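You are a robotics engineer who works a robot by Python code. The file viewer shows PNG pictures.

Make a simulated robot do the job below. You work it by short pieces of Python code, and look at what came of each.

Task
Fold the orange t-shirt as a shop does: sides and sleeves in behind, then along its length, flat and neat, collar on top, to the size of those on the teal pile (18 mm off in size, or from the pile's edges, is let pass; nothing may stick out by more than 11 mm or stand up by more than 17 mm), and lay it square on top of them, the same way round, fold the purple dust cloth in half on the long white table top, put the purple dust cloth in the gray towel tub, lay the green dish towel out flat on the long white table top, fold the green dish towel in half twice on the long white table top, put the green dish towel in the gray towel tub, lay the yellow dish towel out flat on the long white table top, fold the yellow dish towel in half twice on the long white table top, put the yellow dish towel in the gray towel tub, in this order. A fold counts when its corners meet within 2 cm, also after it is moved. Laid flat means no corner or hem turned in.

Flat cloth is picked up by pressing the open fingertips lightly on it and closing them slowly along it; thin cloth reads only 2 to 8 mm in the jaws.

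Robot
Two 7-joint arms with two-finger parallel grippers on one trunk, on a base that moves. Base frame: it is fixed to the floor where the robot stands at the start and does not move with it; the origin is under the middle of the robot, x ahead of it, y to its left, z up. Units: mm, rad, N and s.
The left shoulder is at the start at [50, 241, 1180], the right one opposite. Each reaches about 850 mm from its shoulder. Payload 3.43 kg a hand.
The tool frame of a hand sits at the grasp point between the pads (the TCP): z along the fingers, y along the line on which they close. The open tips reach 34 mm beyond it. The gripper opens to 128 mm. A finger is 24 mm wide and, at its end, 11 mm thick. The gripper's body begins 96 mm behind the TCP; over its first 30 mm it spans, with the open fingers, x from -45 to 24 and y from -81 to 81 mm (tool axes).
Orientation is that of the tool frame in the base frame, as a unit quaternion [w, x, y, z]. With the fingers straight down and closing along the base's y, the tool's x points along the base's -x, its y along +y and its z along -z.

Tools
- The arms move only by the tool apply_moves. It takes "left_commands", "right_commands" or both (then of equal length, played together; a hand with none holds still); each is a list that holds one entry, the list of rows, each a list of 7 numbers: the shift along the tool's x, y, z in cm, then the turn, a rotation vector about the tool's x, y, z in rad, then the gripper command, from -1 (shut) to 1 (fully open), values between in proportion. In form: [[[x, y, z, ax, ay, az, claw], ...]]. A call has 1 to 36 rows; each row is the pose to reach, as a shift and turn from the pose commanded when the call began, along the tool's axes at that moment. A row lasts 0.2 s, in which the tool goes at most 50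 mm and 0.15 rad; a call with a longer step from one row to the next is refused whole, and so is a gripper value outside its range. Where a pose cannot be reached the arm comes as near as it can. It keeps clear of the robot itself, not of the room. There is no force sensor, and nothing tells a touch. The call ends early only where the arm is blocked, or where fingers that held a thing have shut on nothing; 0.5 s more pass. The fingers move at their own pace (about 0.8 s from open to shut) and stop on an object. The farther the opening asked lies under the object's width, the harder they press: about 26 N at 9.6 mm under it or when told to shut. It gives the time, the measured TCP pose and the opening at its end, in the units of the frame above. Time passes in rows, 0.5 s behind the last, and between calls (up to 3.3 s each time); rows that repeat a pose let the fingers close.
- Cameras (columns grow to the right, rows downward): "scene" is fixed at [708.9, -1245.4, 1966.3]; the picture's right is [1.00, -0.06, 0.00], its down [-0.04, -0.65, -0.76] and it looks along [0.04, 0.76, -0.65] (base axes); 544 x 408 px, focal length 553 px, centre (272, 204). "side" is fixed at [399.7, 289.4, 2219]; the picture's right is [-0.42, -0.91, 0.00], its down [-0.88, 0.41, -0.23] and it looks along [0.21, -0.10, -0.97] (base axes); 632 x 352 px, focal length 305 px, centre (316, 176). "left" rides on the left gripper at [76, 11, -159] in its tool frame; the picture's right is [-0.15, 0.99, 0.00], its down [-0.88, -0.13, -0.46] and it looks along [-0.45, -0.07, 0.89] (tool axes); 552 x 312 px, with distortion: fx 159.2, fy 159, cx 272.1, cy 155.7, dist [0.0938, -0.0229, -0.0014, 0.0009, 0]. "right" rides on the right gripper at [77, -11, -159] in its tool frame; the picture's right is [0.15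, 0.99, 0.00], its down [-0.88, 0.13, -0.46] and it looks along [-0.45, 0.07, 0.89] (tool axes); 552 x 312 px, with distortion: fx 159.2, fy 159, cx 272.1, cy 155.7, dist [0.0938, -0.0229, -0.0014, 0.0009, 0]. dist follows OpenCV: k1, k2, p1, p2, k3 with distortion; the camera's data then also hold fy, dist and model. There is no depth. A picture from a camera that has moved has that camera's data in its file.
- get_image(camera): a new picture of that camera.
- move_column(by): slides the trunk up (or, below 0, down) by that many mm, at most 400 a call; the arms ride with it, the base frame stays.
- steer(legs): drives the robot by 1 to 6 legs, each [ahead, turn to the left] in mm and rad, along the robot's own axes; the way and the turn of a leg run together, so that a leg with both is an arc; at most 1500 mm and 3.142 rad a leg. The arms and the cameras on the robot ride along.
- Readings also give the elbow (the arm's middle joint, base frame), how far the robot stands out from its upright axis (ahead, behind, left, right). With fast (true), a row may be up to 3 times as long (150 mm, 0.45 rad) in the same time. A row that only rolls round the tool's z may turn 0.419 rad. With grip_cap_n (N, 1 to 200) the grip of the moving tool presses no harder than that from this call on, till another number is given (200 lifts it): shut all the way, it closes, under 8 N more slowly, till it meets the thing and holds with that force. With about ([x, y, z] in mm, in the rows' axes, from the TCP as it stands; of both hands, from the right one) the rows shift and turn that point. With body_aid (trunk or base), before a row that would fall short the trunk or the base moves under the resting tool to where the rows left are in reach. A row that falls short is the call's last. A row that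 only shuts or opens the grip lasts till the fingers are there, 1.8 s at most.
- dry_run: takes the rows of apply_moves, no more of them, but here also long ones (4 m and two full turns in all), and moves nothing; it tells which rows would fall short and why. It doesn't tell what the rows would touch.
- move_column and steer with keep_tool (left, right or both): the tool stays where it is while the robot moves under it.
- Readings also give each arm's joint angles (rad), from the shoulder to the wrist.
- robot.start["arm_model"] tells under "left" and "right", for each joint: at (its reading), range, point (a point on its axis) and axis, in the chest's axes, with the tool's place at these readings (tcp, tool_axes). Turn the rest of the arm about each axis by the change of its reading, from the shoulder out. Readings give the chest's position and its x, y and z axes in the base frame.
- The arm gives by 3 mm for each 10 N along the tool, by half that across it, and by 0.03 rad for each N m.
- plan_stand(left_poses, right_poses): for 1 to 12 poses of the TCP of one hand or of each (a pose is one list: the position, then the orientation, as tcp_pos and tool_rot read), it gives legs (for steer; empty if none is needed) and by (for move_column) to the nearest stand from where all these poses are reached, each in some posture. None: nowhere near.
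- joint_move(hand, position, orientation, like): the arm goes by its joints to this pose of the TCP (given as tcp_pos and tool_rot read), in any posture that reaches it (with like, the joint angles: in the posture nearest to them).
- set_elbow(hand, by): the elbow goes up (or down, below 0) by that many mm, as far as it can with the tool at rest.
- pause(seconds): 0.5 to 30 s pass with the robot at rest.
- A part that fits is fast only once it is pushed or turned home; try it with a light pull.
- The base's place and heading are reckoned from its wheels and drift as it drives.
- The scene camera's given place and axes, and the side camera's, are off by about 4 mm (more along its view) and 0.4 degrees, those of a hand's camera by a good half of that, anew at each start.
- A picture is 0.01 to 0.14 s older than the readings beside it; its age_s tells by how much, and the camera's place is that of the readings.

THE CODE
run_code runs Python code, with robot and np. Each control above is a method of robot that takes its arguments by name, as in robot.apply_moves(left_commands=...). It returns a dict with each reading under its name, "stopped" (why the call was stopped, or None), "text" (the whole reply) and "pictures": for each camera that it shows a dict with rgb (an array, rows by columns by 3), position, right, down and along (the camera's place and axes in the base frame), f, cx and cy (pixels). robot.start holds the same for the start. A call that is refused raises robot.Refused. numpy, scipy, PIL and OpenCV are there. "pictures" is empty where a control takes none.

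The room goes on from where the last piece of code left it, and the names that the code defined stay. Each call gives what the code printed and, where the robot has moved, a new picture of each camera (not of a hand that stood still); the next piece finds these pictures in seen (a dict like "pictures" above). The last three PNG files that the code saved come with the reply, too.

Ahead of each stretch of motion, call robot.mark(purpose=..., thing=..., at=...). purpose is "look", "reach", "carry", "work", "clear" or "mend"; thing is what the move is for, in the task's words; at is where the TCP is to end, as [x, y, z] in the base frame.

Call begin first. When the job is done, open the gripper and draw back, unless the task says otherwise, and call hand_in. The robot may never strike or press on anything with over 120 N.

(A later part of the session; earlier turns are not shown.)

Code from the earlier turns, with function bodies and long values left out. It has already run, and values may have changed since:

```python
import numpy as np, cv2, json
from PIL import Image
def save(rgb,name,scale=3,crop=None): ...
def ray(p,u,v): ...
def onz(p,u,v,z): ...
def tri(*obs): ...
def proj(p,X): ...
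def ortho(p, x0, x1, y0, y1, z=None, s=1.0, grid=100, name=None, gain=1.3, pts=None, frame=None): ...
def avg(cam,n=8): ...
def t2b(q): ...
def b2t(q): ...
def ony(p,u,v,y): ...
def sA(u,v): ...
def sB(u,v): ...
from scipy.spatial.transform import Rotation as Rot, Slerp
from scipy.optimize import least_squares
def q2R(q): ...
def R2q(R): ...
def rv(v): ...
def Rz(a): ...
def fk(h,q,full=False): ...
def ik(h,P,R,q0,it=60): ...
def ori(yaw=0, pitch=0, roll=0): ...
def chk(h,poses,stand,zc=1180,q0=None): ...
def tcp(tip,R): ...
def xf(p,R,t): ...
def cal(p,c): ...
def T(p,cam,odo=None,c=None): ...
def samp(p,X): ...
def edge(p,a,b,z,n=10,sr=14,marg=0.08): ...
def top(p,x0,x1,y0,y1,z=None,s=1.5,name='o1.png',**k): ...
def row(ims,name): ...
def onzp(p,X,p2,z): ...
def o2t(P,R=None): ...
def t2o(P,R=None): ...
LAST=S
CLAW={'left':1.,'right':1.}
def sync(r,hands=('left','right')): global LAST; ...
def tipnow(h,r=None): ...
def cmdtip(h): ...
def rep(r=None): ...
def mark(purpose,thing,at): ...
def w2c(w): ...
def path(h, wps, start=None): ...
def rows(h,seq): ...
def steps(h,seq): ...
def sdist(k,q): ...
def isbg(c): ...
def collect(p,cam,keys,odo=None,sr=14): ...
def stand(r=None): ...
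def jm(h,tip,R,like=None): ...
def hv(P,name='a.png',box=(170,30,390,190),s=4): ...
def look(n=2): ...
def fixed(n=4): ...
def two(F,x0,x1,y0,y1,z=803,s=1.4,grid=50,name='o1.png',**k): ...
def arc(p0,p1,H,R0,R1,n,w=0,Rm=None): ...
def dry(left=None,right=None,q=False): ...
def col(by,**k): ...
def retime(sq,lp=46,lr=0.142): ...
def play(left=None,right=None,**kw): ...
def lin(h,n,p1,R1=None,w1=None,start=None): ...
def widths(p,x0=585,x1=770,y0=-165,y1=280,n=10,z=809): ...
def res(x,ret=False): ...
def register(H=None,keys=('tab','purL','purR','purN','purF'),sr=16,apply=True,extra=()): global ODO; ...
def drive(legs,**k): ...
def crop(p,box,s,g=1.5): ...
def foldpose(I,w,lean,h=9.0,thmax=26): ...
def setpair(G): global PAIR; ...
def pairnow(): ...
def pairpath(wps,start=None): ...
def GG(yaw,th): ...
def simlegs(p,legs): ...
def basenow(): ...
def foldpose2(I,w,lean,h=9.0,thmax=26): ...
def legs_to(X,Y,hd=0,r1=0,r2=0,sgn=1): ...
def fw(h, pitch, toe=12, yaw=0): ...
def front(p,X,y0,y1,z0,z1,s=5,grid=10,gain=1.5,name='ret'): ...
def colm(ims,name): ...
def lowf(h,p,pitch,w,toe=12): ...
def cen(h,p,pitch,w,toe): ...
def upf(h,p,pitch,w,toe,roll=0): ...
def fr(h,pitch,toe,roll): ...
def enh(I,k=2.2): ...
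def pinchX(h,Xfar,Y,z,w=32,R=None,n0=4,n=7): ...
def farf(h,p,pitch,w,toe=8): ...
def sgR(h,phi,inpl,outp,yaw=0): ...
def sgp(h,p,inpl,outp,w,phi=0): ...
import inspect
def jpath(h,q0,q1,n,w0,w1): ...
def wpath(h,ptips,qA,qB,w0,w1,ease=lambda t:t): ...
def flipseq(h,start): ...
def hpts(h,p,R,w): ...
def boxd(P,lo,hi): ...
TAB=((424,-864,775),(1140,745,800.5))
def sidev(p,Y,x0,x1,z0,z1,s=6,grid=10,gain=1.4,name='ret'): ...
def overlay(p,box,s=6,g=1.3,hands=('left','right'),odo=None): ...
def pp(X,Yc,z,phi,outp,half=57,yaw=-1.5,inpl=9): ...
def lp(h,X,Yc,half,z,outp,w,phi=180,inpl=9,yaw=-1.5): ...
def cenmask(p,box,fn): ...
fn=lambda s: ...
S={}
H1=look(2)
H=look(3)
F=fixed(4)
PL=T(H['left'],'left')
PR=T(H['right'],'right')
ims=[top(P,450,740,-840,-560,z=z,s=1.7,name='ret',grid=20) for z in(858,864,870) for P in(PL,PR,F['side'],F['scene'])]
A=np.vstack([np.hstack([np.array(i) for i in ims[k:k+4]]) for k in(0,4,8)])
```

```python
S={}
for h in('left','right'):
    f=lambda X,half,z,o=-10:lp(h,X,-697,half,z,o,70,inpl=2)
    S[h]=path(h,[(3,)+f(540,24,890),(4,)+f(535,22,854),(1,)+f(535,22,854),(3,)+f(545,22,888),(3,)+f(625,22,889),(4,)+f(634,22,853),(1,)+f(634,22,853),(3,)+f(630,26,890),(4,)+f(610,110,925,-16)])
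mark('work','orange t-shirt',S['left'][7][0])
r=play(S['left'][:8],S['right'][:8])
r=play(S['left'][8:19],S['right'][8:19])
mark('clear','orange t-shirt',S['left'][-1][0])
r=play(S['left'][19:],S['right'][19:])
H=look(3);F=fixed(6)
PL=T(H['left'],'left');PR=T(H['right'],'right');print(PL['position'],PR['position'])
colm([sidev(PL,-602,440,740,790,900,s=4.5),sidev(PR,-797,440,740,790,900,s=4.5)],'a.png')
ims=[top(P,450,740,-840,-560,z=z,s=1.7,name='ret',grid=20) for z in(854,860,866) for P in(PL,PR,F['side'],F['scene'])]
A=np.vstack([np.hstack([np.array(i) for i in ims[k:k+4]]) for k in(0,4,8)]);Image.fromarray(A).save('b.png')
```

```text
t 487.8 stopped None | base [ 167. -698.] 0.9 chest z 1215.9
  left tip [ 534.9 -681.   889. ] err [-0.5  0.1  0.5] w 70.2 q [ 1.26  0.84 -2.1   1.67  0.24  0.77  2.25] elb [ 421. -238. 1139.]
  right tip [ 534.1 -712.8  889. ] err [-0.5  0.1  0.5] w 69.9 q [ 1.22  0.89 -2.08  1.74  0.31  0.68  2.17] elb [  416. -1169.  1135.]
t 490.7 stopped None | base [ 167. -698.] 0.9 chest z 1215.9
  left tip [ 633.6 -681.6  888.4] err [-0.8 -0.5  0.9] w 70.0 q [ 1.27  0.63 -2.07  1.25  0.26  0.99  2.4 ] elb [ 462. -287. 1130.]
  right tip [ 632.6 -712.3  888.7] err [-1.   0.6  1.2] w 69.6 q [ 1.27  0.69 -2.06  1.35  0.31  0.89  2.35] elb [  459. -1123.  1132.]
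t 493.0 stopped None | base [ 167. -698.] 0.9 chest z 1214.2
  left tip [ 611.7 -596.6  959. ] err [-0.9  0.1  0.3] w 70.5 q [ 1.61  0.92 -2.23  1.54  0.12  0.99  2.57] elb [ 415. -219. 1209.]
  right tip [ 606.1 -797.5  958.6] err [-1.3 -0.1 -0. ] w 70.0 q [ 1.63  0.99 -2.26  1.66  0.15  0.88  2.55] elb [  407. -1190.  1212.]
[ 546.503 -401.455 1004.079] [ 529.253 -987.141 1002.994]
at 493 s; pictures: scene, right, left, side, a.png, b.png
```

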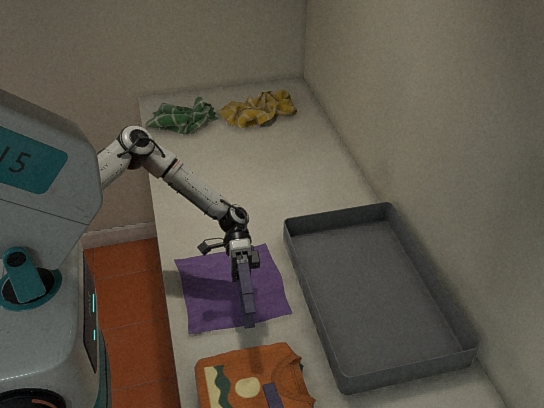

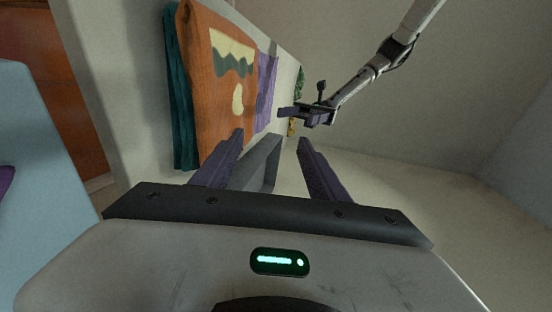

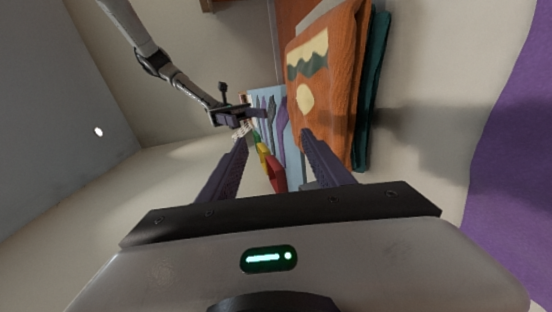

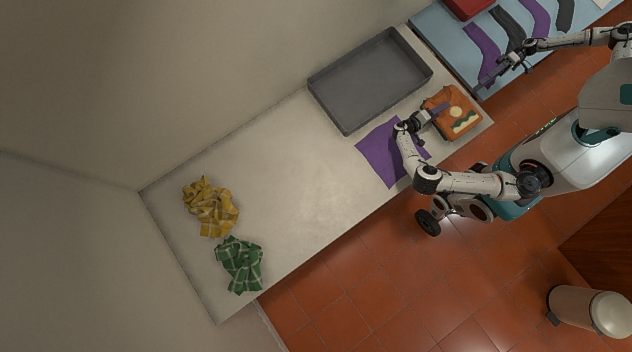

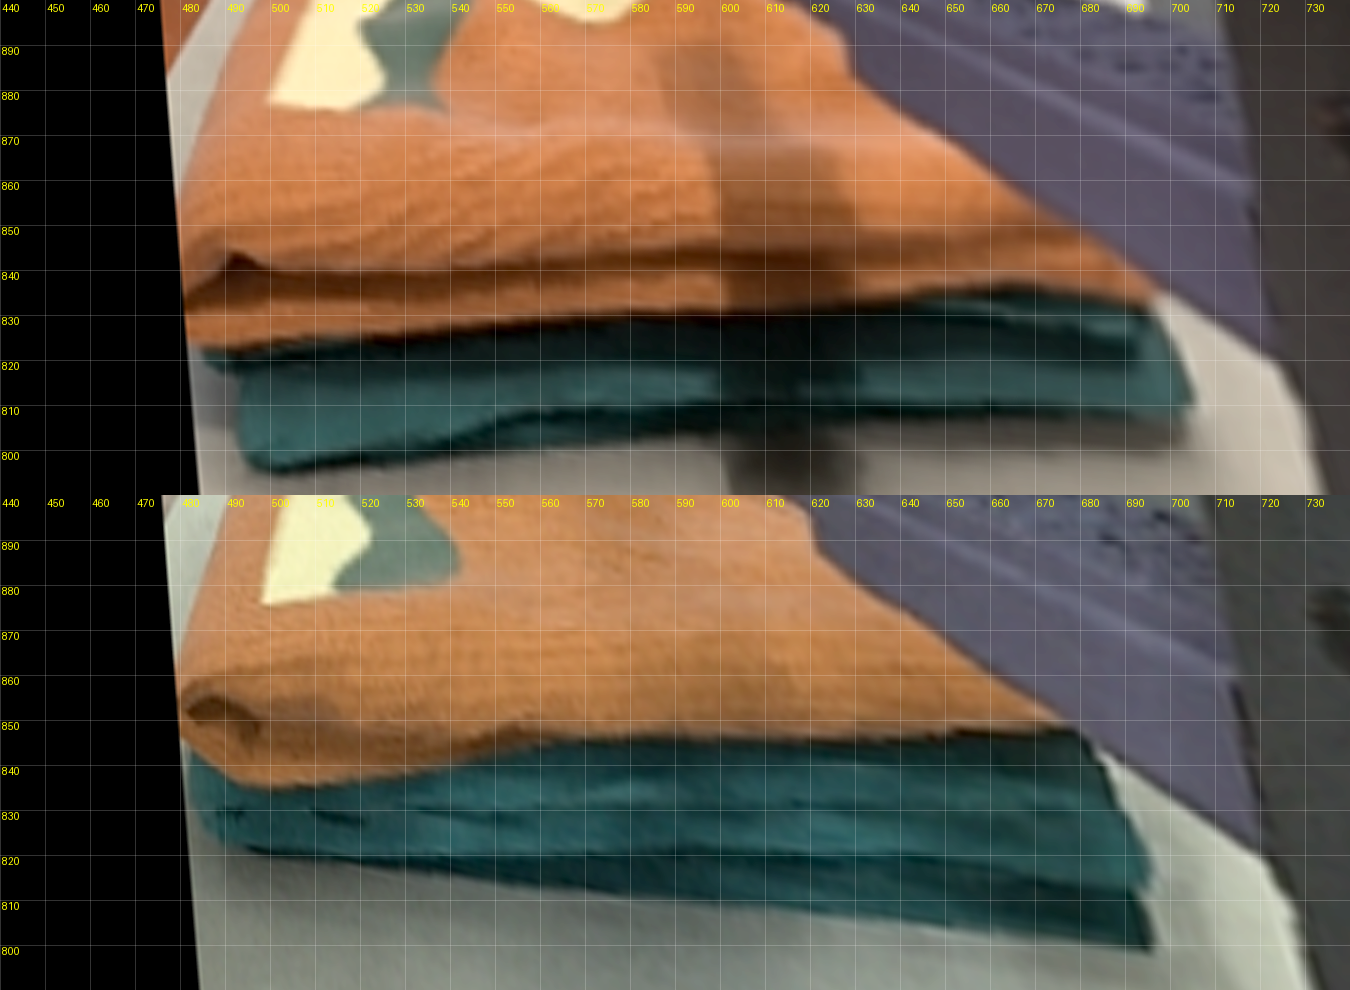

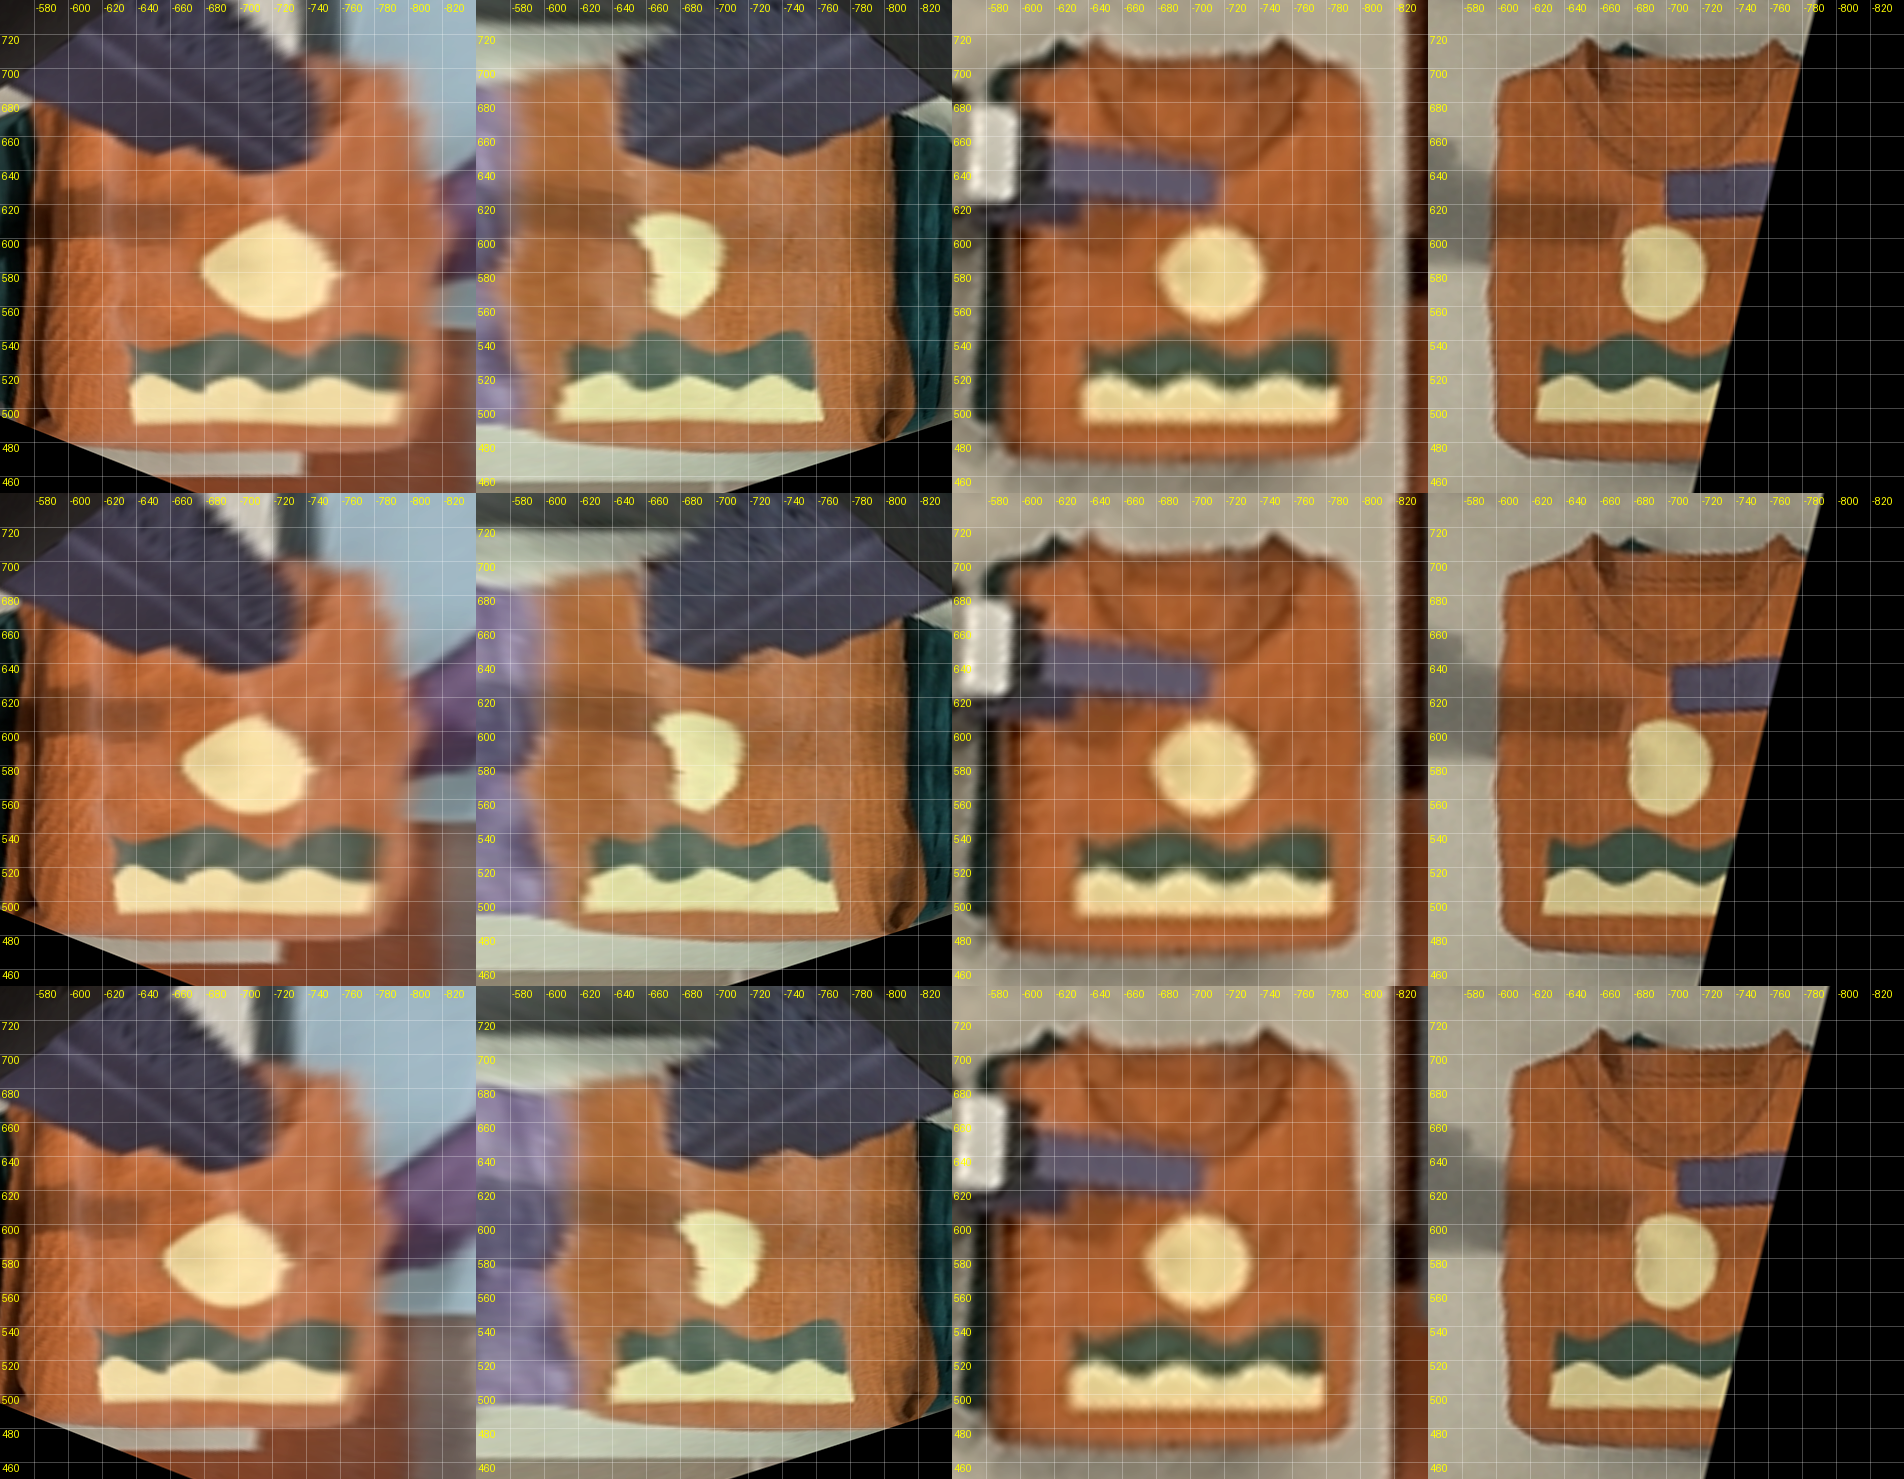

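```python
import linecache
ks=[k for k in linecache.cache if not str(k).startswith('/usr') and 'site-packages' not in str(k)]
print(len(ks),ks[:3],ks[-3:])
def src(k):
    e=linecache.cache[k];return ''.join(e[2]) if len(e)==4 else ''
hits=[k for k in ks if 'lowf(' in src(k) or 'upf(' in src(k) or 'pinchX(' in src(k)]
print(hits)
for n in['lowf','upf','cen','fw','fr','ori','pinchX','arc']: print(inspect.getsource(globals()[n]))
```

```text
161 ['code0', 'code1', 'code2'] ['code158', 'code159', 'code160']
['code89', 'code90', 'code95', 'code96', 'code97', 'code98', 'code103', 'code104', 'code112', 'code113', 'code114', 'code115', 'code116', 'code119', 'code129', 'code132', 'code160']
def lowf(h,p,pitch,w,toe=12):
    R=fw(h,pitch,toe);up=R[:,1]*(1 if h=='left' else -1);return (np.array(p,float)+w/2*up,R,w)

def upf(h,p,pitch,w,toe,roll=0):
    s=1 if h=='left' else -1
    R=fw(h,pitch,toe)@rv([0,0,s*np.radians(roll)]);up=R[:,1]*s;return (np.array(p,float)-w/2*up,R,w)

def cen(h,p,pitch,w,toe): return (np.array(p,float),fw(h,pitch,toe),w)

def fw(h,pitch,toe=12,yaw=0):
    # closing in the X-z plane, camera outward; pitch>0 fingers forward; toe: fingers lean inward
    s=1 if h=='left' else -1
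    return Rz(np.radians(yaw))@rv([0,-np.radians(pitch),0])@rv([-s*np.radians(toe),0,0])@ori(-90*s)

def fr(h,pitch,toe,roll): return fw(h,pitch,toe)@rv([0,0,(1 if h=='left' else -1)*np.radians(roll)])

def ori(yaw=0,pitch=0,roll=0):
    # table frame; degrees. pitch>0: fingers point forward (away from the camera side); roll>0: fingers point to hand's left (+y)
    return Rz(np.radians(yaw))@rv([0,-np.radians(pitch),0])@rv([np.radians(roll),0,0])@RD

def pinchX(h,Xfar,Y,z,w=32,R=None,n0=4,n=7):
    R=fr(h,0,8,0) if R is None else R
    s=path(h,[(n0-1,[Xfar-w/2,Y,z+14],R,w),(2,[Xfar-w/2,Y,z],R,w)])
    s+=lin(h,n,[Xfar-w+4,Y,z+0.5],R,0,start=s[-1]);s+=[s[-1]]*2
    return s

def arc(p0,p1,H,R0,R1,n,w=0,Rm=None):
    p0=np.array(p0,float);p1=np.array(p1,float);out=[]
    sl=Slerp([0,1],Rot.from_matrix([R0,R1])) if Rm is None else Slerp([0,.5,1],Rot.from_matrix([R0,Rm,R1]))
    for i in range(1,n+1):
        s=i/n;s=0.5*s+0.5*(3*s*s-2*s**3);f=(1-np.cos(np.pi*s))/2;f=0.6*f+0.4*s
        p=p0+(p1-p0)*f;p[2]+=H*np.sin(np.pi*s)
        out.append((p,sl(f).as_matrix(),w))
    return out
at 493 s; pictures: none, as the robot has not moved
```

```python
L=legs_to(200,-365,0,-60,105);print(np.round(L,2))
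def sweep(L):
    b=basenow();out=[]
    for d,a in L:
        for k in range(1,7):
            p=simlegs(b,[[d*k/6,a*k/6]])[-1];out.append((round(p[0]),round(p[1]),round(np.degrees(p[2]))))
        b=simlegs(b,[[d,a]])[-1]
    return out
print(sweep(L))
print({k:LAST[k] for k in LAST if 'stands' in k or 'ahead' in k})
```

```text
[[-96.13   1.6 ]
 [286.57   0.  ]
 [169.8   -1.62]]
[(152, -701, 16), (137, -707, 31), (125, -717, 47), (115, -730, 62), (110, -745, 77), (108, -761, 93), (106, -713, 93), (104, -666, 93), (102, -618, 93), (100, -570, 93), (97, -523, 93), (95, -475, 93), (98, -447, 77), (107, -420, 62), (124, -397, 46), (146, -380, 31), (172, -369, 15), (200, -365, 0)]
{'stands out': [510.0, 280.0, 550.0, 560.0]}
at 493 s; pictures: none, as the robot has not moved
```

```python
mark('reach','purple dust cloth',(490,-360,900))
r=drive(L)
H=look(4);F=fixed(6)
row([Image.fromarray(np.clip(H[c]['rgb']*1.3,0,255).astype(np.uint8)).resize((828,468),Image.LANCZOS) for c in H],'a.png')
row([overlay(F['side'],(340,80,480,200),6),overlay(F['scene'],(170,130,330,408),3)],'b.png')
two(F,420,800,-560,-160,z=802,s=2,grid=20,name='o1.png')
```

```text
t 503.3 stopped None | base [ 186. -372.] -0.1 chest z 1214.3
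  left tip [ 629.5 -270.3  958.4] err [0. 0. 0.] w 70.5 q [ 1.6   0.92 -2.23  1.54  0.12  0.99  2.57] elb [ 437.  109. 1208.]
  right tip [ 621.8 -470.2  958.5] err [0. 0. 0.] w 70.0 q [ 1.63  0.99 -2.26  1.65  0.15  0.88  2.55] elb [ 418. -860. 1212.]
at 503 s; pictures: scene, right, left, side, a.png, b.png, o1.png
```

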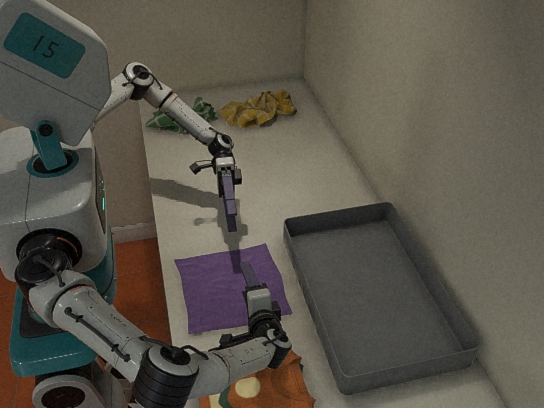

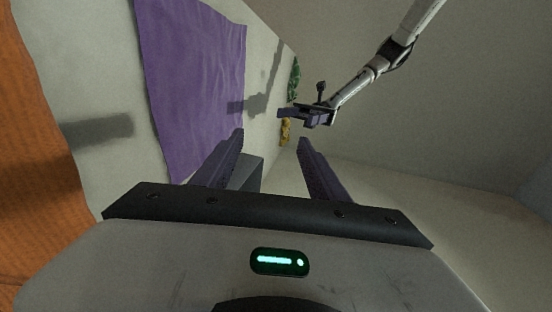

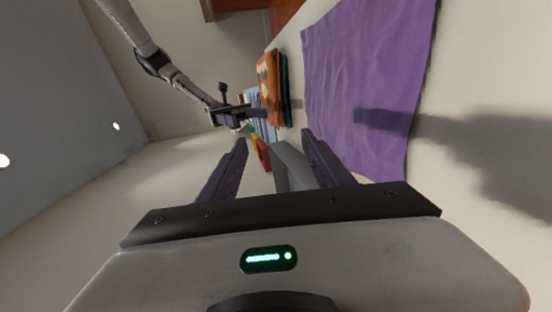

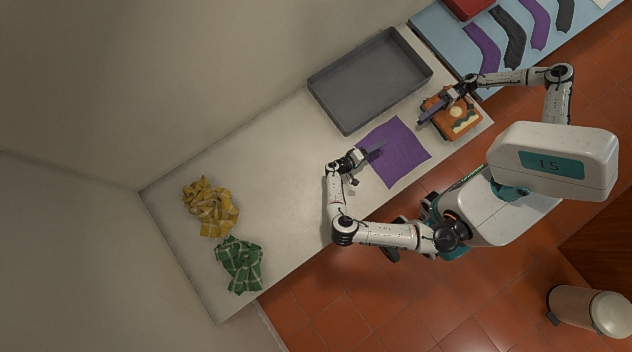

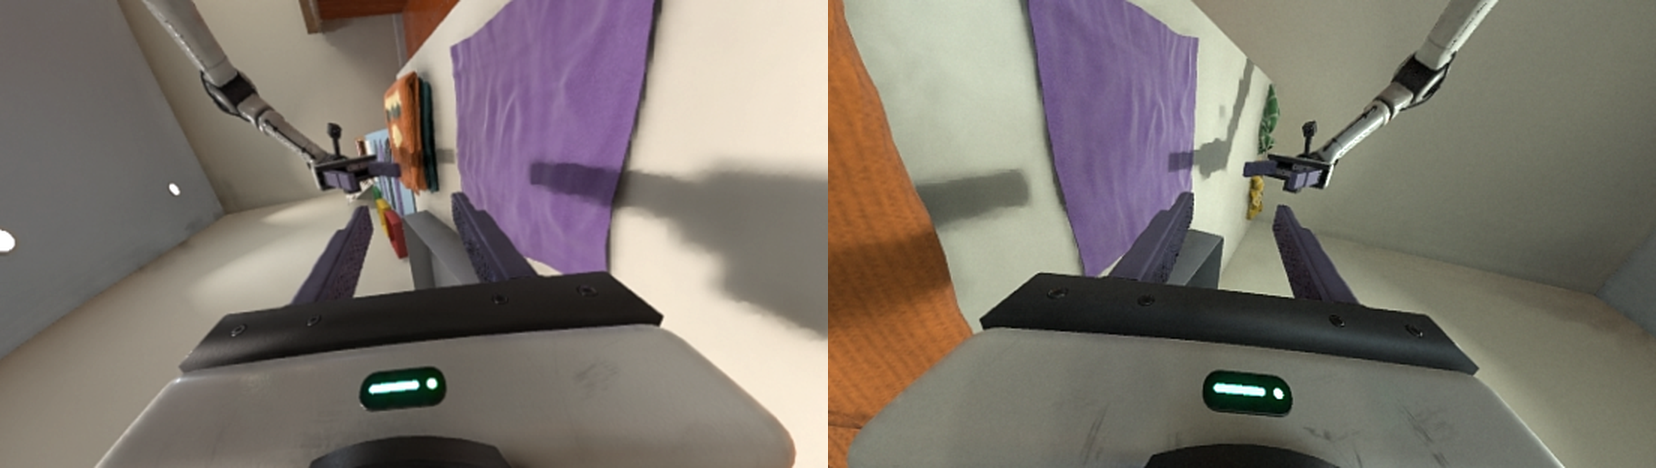

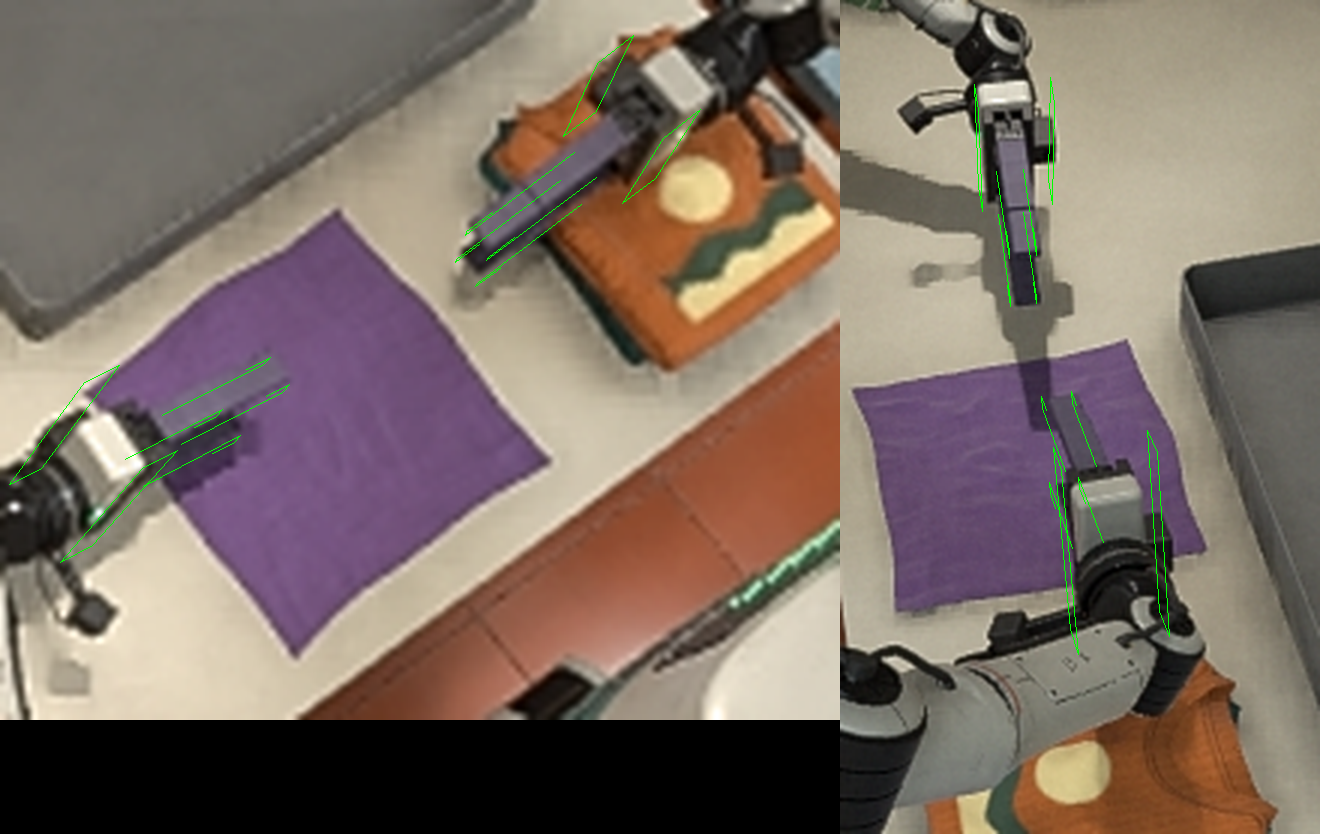

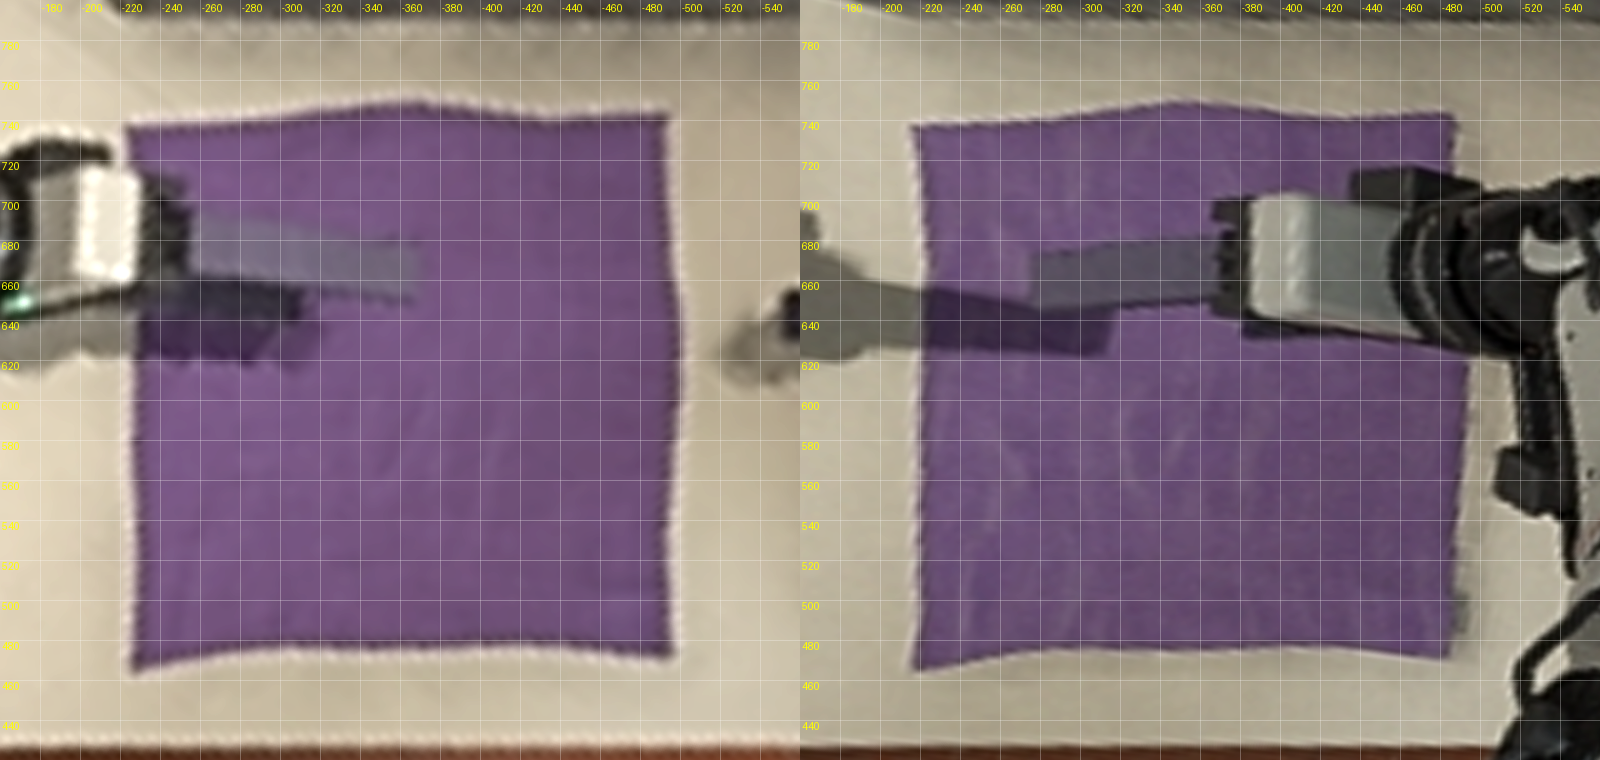

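```python
register(H,sr=14);rep()
S={}
for h,Y in(('left',-239),('right',-473)):
    s=1 if h=='left' else -1
    S[h]=path(h,[(8,(560,Y,925),fr(h,0,42,0)@rv([0,0,s*0.6]),45),(8,(486,Y,842),fr(h,0,8,0),28)])
    print([round(boxd(hpts(h,*x),*TAB)) for x in S[h]],[round(boxd(hpts(h,*x),(470,-800,800),(720,-598,868))) for x in S[h]],[round(Rot.from_matrix(a[1].T@b[1]).magnitude(),2) for a,b in zip(S[h][:-1],S[h][1:])])
    print(np.degrees(Rot.from_matrix(cmdtip(h)[1].T@S[h][-1][1]).magnitude()),np.degrees(Rot.from_matrix(cmdtip(h)[1].T@S[h][7][1]).magnitude()),np.degrees(Rot.from_matrix(S[h][7][1].T@S[h][-1][1]).magnitude()))
dry(S['left'],S['right'])
```

```text
Traceback (most recent call last):
  File "code164", line 1, in <module>
    register(H,sr=14);rep()
    ~~~~~~~~^^^^^^^^^
  File "code54", line 20, in register
    ob=[(H[c],c,collect(H[c],c,keys,o,sr=sr if it==0 else 8)) for c in H]
                ~~~~~~~^^^^^^^^^^^^^^^^^^^^^^^^^^^^^^^^^^^^^
  File "code9", line 15, in collect
    for r in edge(q,*L[k],807,n=10 if k!='tab' else 30,sr=sr,marg=0.12 if k!='tab' else 0.03):
                     ~^^^
TypeError: list indices must be integers or slices, not str
at 503 s; pictures: none, as the robot has not moved
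```

```python
import types,re
used=set()
for n,f_ in list(globals().items()):
    if isinstance(f_,types.FunctionType) and f_.__code__.co_filename.startswith('code'):
        def names(c):
            o=set(c.co_names)
            for k in c.co_consts:
                if isinstance(k,types.CodeType): o|=names(k)
            return o
        used|={x for x in names(f_.__code__) if x in globals() and not callable(globals()[x]) and not isinstance(globals()[x],types.ModuleType)}
print(sorted(used))
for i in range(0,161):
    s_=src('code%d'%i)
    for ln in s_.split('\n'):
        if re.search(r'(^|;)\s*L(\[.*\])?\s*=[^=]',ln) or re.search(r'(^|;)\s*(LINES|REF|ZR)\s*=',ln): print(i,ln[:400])
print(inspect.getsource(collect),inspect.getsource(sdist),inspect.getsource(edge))
```

```text
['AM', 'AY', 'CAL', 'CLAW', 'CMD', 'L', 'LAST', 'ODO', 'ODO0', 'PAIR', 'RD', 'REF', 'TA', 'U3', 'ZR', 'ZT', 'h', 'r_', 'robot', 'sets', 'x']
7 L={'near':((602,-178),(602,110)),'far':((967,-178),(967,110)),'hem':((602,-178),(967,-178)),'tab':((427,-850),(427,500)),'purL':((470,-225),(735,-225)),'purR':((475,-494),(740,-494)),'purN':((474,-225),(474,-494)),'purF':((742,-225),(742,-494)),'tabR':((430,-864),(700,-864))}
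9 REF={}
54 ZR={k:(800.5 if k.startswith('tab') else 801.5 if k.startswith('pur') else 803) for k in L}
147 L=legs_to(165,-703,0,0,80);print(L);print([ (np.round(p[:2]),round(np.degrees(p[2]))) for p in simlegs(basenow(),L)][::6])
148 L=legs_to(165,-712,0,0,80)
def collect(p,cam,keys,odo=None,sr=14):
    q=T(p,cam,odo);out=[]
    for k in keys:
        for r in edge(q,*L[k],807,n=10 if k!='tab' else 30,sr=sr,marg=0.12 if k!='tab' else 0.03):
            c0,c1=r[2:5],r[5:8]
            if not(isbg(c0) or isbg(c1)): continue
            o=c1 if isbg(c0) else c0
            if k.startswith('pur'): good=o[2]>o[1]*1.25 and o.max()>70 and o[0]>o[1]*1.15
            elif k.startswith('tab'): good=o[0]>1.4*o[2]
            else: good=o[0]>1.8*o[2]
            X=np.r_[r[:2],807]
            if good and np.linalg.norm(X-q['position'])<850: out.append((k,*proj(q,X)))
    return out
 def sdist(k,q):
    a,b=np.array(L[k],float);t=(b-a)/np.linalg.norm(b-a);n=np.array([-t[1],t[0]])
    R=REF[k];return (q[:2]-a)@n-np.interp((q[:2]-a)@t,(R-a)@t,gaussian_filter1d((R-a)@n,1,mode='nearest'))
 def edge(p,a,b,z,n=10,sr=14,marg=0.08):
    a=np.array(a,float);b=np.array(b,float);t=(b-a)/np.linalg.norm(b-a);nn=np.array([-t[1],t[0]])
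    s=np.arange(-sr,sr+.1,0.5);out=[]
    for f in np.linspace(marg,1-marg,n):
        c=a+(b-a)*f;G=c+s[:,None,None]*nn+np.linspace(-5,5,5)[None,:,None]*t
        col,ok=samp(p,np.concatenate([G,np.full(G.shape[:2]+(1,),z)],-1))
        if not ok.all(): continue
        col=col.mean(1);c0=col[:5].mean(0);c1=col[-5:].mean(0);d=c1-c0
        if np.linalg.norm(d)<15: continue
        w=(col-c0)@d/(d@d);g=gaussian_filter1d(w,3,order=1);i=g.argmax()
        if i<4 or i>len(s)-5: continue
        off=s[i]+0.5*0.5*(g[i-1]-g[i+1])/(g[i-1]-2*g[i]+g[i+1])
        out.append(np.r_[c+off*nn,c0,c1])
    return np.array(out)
at 503 s; pictures: none, as the robot has not moved
```

```python
L={'near':((602,-178),(602,110)),'far':((967,-178),(967,110)),'hem':((602,-178),(967,-178)),'tab':((427,-850),(427,500)),'purL':((470,-225),(735,-225)),'purR':((475,-494),(740,-494)),'purN':((474,-225),(474,-494)),'purF':((742,-225),(742,-494)),'tabR':((430,-864),(700,-864))}
register(H,sr=14);rep()
S={}
for h,Y in(('left',-239),('right',-473)):
    s=1 if h=='left' else -1
    S[h]=path(h,[(8,(560,Y,925),sgR(h,125,48,-8),45),(8,(486,Y,842),fr(h,0,8,0),28)])
    print([round(boxd(hpts(h,*x),*TAB)) for x in S[h]],[round(boxd(hpts(h,*x),(470,-800,800),(720,-598,868))) for x in S[h]])
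    print(np.degrees(Rot.from_matrix(cmdtip(h)[1].T@S[h][-1][1]).magnitude()),np.degrees(Rot.from_matrix(cmdtip(h)[1].T@S[h][7][1]).magnitude()),np.degrees(Rot.from_matrix(S[h][7][1].T@S[h][-1][1]).magnitude()))
    S[h]=path(h,[(14,(486,Y,842),fr(h,0,8,0),28)])
    print([round(boxd(hpts(h,*x),*TAB)) for x in S[h]],[round(boxd(hpts(h,*x),(470,-800,800),(720,-598,868))) for x in S[h]])
dry(S['left'],S['right'])
```

```text
register n [17, 5] base shift [ 4.7 -7.8] turn deg -0.04 rms 1.89
t 503.3 stopped None | base [ 191. -380.] -0.1 chest z 1214.3
  left tip [ 634.3 -278.5  958.4] err [0. 0. 0.] w 70.5 q [ 1.6   0.92 -2.23  1.54  0.12  0.99  2.57] elb [ 442.  101. 1208.]
  right tip [ 626.4 -478.4  958.5] err [0. 0. 0.] w 70.0 q [ 1.63  0.99 -2.26  1.65  0.15  0.88  2.55] elb [ 422. -868. 1212.]
[114, 113, 111, 109, 107, 105, 102, 100, 95, 87, 78, 67, 57, 48, 42, 40] [334, 336, 339, 343, 348, 352, 354, 355, 352, 349, 347, 346, 346, 346, 347, 347]
104.93397092032251 61.65318075121896 47.316510492429664
[114, 110, 105, 98, 90, 82, 75, 67, 60, 54, 48, 44, 41, 40] [332, 330, 328, 325, 323, 321, 322, 324, 328, 334, 339, 343, 346, 347]
[114, 113, 112, 109, 107, 105, 102, 100, 95, 87, 78, 67, 57, 48, 42, 40] [49, 49, 51, 55, 62, 70, 79, 86, 96, 103, 104, 105, 106, 108, 109, 110]
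107.84921198542722 64.80748750565668 47.31651049242964
[114, 110, 105, 98, 90, 82, 75, 67, 60, 54, 48, 44, 41, 40] [49, 49, 49, 52, 57, 63, 70, 78, 86, 94, 102, 106, 109, 110]
left steps (np.float64(19.1), 0.195) right steps (np.float64(18.6), 0.2) right hand would fall short: row 12, 13, 14 (row 12: joint 3, 7 at its end (1 is at the shoulder); short by 12.0 mm and 0.105 rad; another posture of the arm reaches the last pose; with body_aid the robot looks for a place from which the rows are in reach)
at 503 s; pictures: scene, side
```

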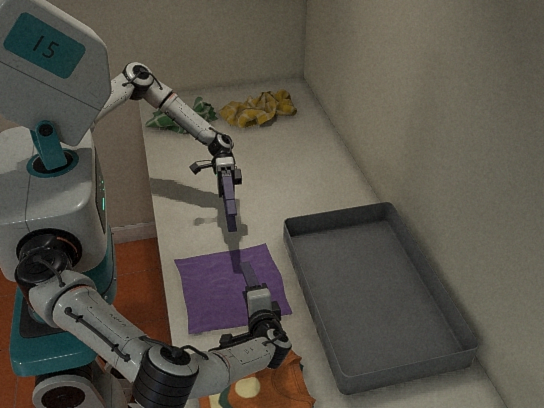

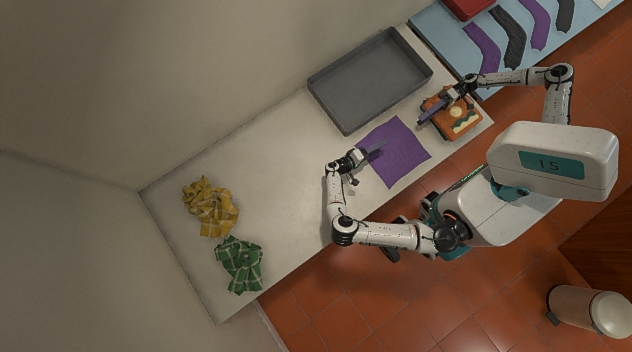

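```python
def qsolve(h,tip,R,seed,j3=None,stn=None):
    st,zc=stn or stand();Rb=Rz(np.radians(st[2]));o=np.array([st[0],st[1],zc]);Pt=Rb.T@(tcp(tip,R)-o);Rt=Rb.T@R
    q=np.array(seed,float);j3=q[2] if j3 is None else j3
    def f(x):
        z=np.r_[x[:2],j3,x[2:]];P,R_=fk(h,z);return np.r_[(P-Pt)/300,Rot.from_matrix(R_@Rt.T).as_rotvec()]
    r=least_squares(f,np.r_[q[:2],q[3:]]);x=r.x
    return np.r_[x[:2],j3,x[2:]],np.linalg.norm(r.fun)
def wgo(h,wps,R,w,seed,j3=-2.15):
    pts=[x[0] for x in path(h,[(n,p,None,None) for n,p in wps])]
    qb,e=qsolve(h,pts[-1],R,seed,j3);print(h,'target q',qb.round(2),round(e,4))
    sq,qs=wpath(h,pts,LAST[h+'_joint angles'],qb,(CLAW[h]+1)*64,w,ease=lambda t:0.5*t+0.5*t*t*(3-2*t));sq[-1]=(pts[-1],R,w);return sq
S={}
for h,Y in(('left',-239),('right',-473)):
    S[h]=wgo(h,[(14,(486,Y,842))],fr(h,0,8,0),28,[1.7,.8,-2.15,2.3,0.8,-.9,.6])
    print([round(boxd(hpts(h,*x),*TAB)) for x in S[h]],[round(boxd(hpts(h,*x),(470,-800,800),(720,-598,868))) for x in S[h]])
    t=S[h]+path(h,[(2,(486,Y,801),None,None)],start=S[h][-1]);t+=arc((495,Y,801),(740,Y,815),115,fr(h,0,8,0),fr(h,-8,8,0),12)
    dry(**{h:t})
```

```text
left target q [ 1.7   0.78 -2.15  2.34  1.29 -1.02  0.02] 0.0
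[109, 100, 92, 87, 85, 77, 68, 61, 55, 49, 45, 42, 40, 40] [333, 332, 331, 328, 324, 321, 319, 321, 323, 325, 330, 336, 342, 347]
left steps (np.float64(35.9), 0.28) every row is in reach
right target q [ 1.73  0.6  -2.15  2.29  1.31 -0.98  0.15] 0.0
[110, 103, 95, 91, 86, 77, 68, 61, 54, 49, 44, 41, 39, 40] [43, 35, 28, 23, 22, 24, 29, 38, 49, 58, 69, 83, 99, 110]
right steps (np.float64(35.9), 0.278) every row is in reach
at 503 s; pictures: scene, side
```

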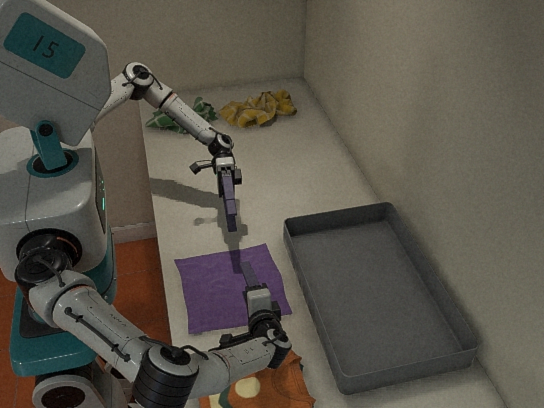

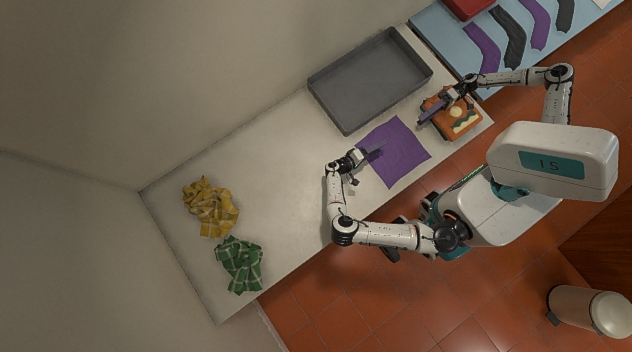

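```python
S={}
for h,Y in(('left',-239),('right',-473)):
    S[h]=wgo(h,[(7,(560,Y,935)),(8,(486,Y,842))],fr(h,0,2,0),28,[1.7,.8,-2.15,2.3,0.8,-.9,.6])
    print([round(boxd(hpts(h,*x),(470,-800,800),(720,-598,868))) for x in S[h]])
mark('reach','purple dust cloth',S['left'][-1][0])
r=play(S['left'],S['right'])
H=look(5);register(H,sr=10);rep()
HT={c:T(H[c],c) for c in H}
row([top(HT[c],420,780,-540,-180,z=803,s=2.4,name='ret',grid=20) for c in HT],'a.png')
hv(H,'b.png',(170,40,390,205))
```

```text
left target q [ 1.73  0.66 -2.15  2.31  1.32 -1.1   0.11] 0.0
[335, 338, 344, 349, 351, 350, 347, 342, 339, 336, 333, 334, 338, 343, 336]
right target q [ 1.75  0.48 -2.15  2.25  1.37 -1.05  0.21] 0.0
[44, 38, 34, 33, 35, 41, 50, 61, 71, 74, 77, 84, 95, 105, 112]
t 508.4 stopped None | base [ 191. -380.] -0.1 chest z 1213.4
  left tip [ 486.2 -238.9  842.1] err [0.2 0.1 0.1] w 28.6 q [ 1.75  0.65 -2.17  2.32  1.32 -1.08  0.12] elb [ 497.   37. 1248.]
  right tip [ 485.7 -472.5  841.9] err [-0.3  0.5 -0.1] w 28.1 q [ 1.84  0.42 -2.23  2.25  1.41 -0.96  0.23] elb [ 522. -729. 1279.]
register n [16, 20] base shift [-2.4 -3.3] turn deg 0.48 rms 2.37
t 508.4 stopped None | base [ 188. -383.] 0.4 chest z 1213.4
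  left tip [ 482.6 -239.7  842.1] err [0.2 0.1 0.1] w 28.6 q [ 1.75  0.65 -2.17  2.32  1.32 -1.08  0.12] elb [ 491.   37. 1248.]
  right tip [ 484.  -473.4  841.9] err [-0.3  0.4 -0.1] w 28.1 q [ 1.84  0.42 -2.23  2.25  1.41 -0.96  0.23] elb [ 522. -729. 1279.]
at 508 s; pictures: scene, right, left, side, a.png, b.png
```

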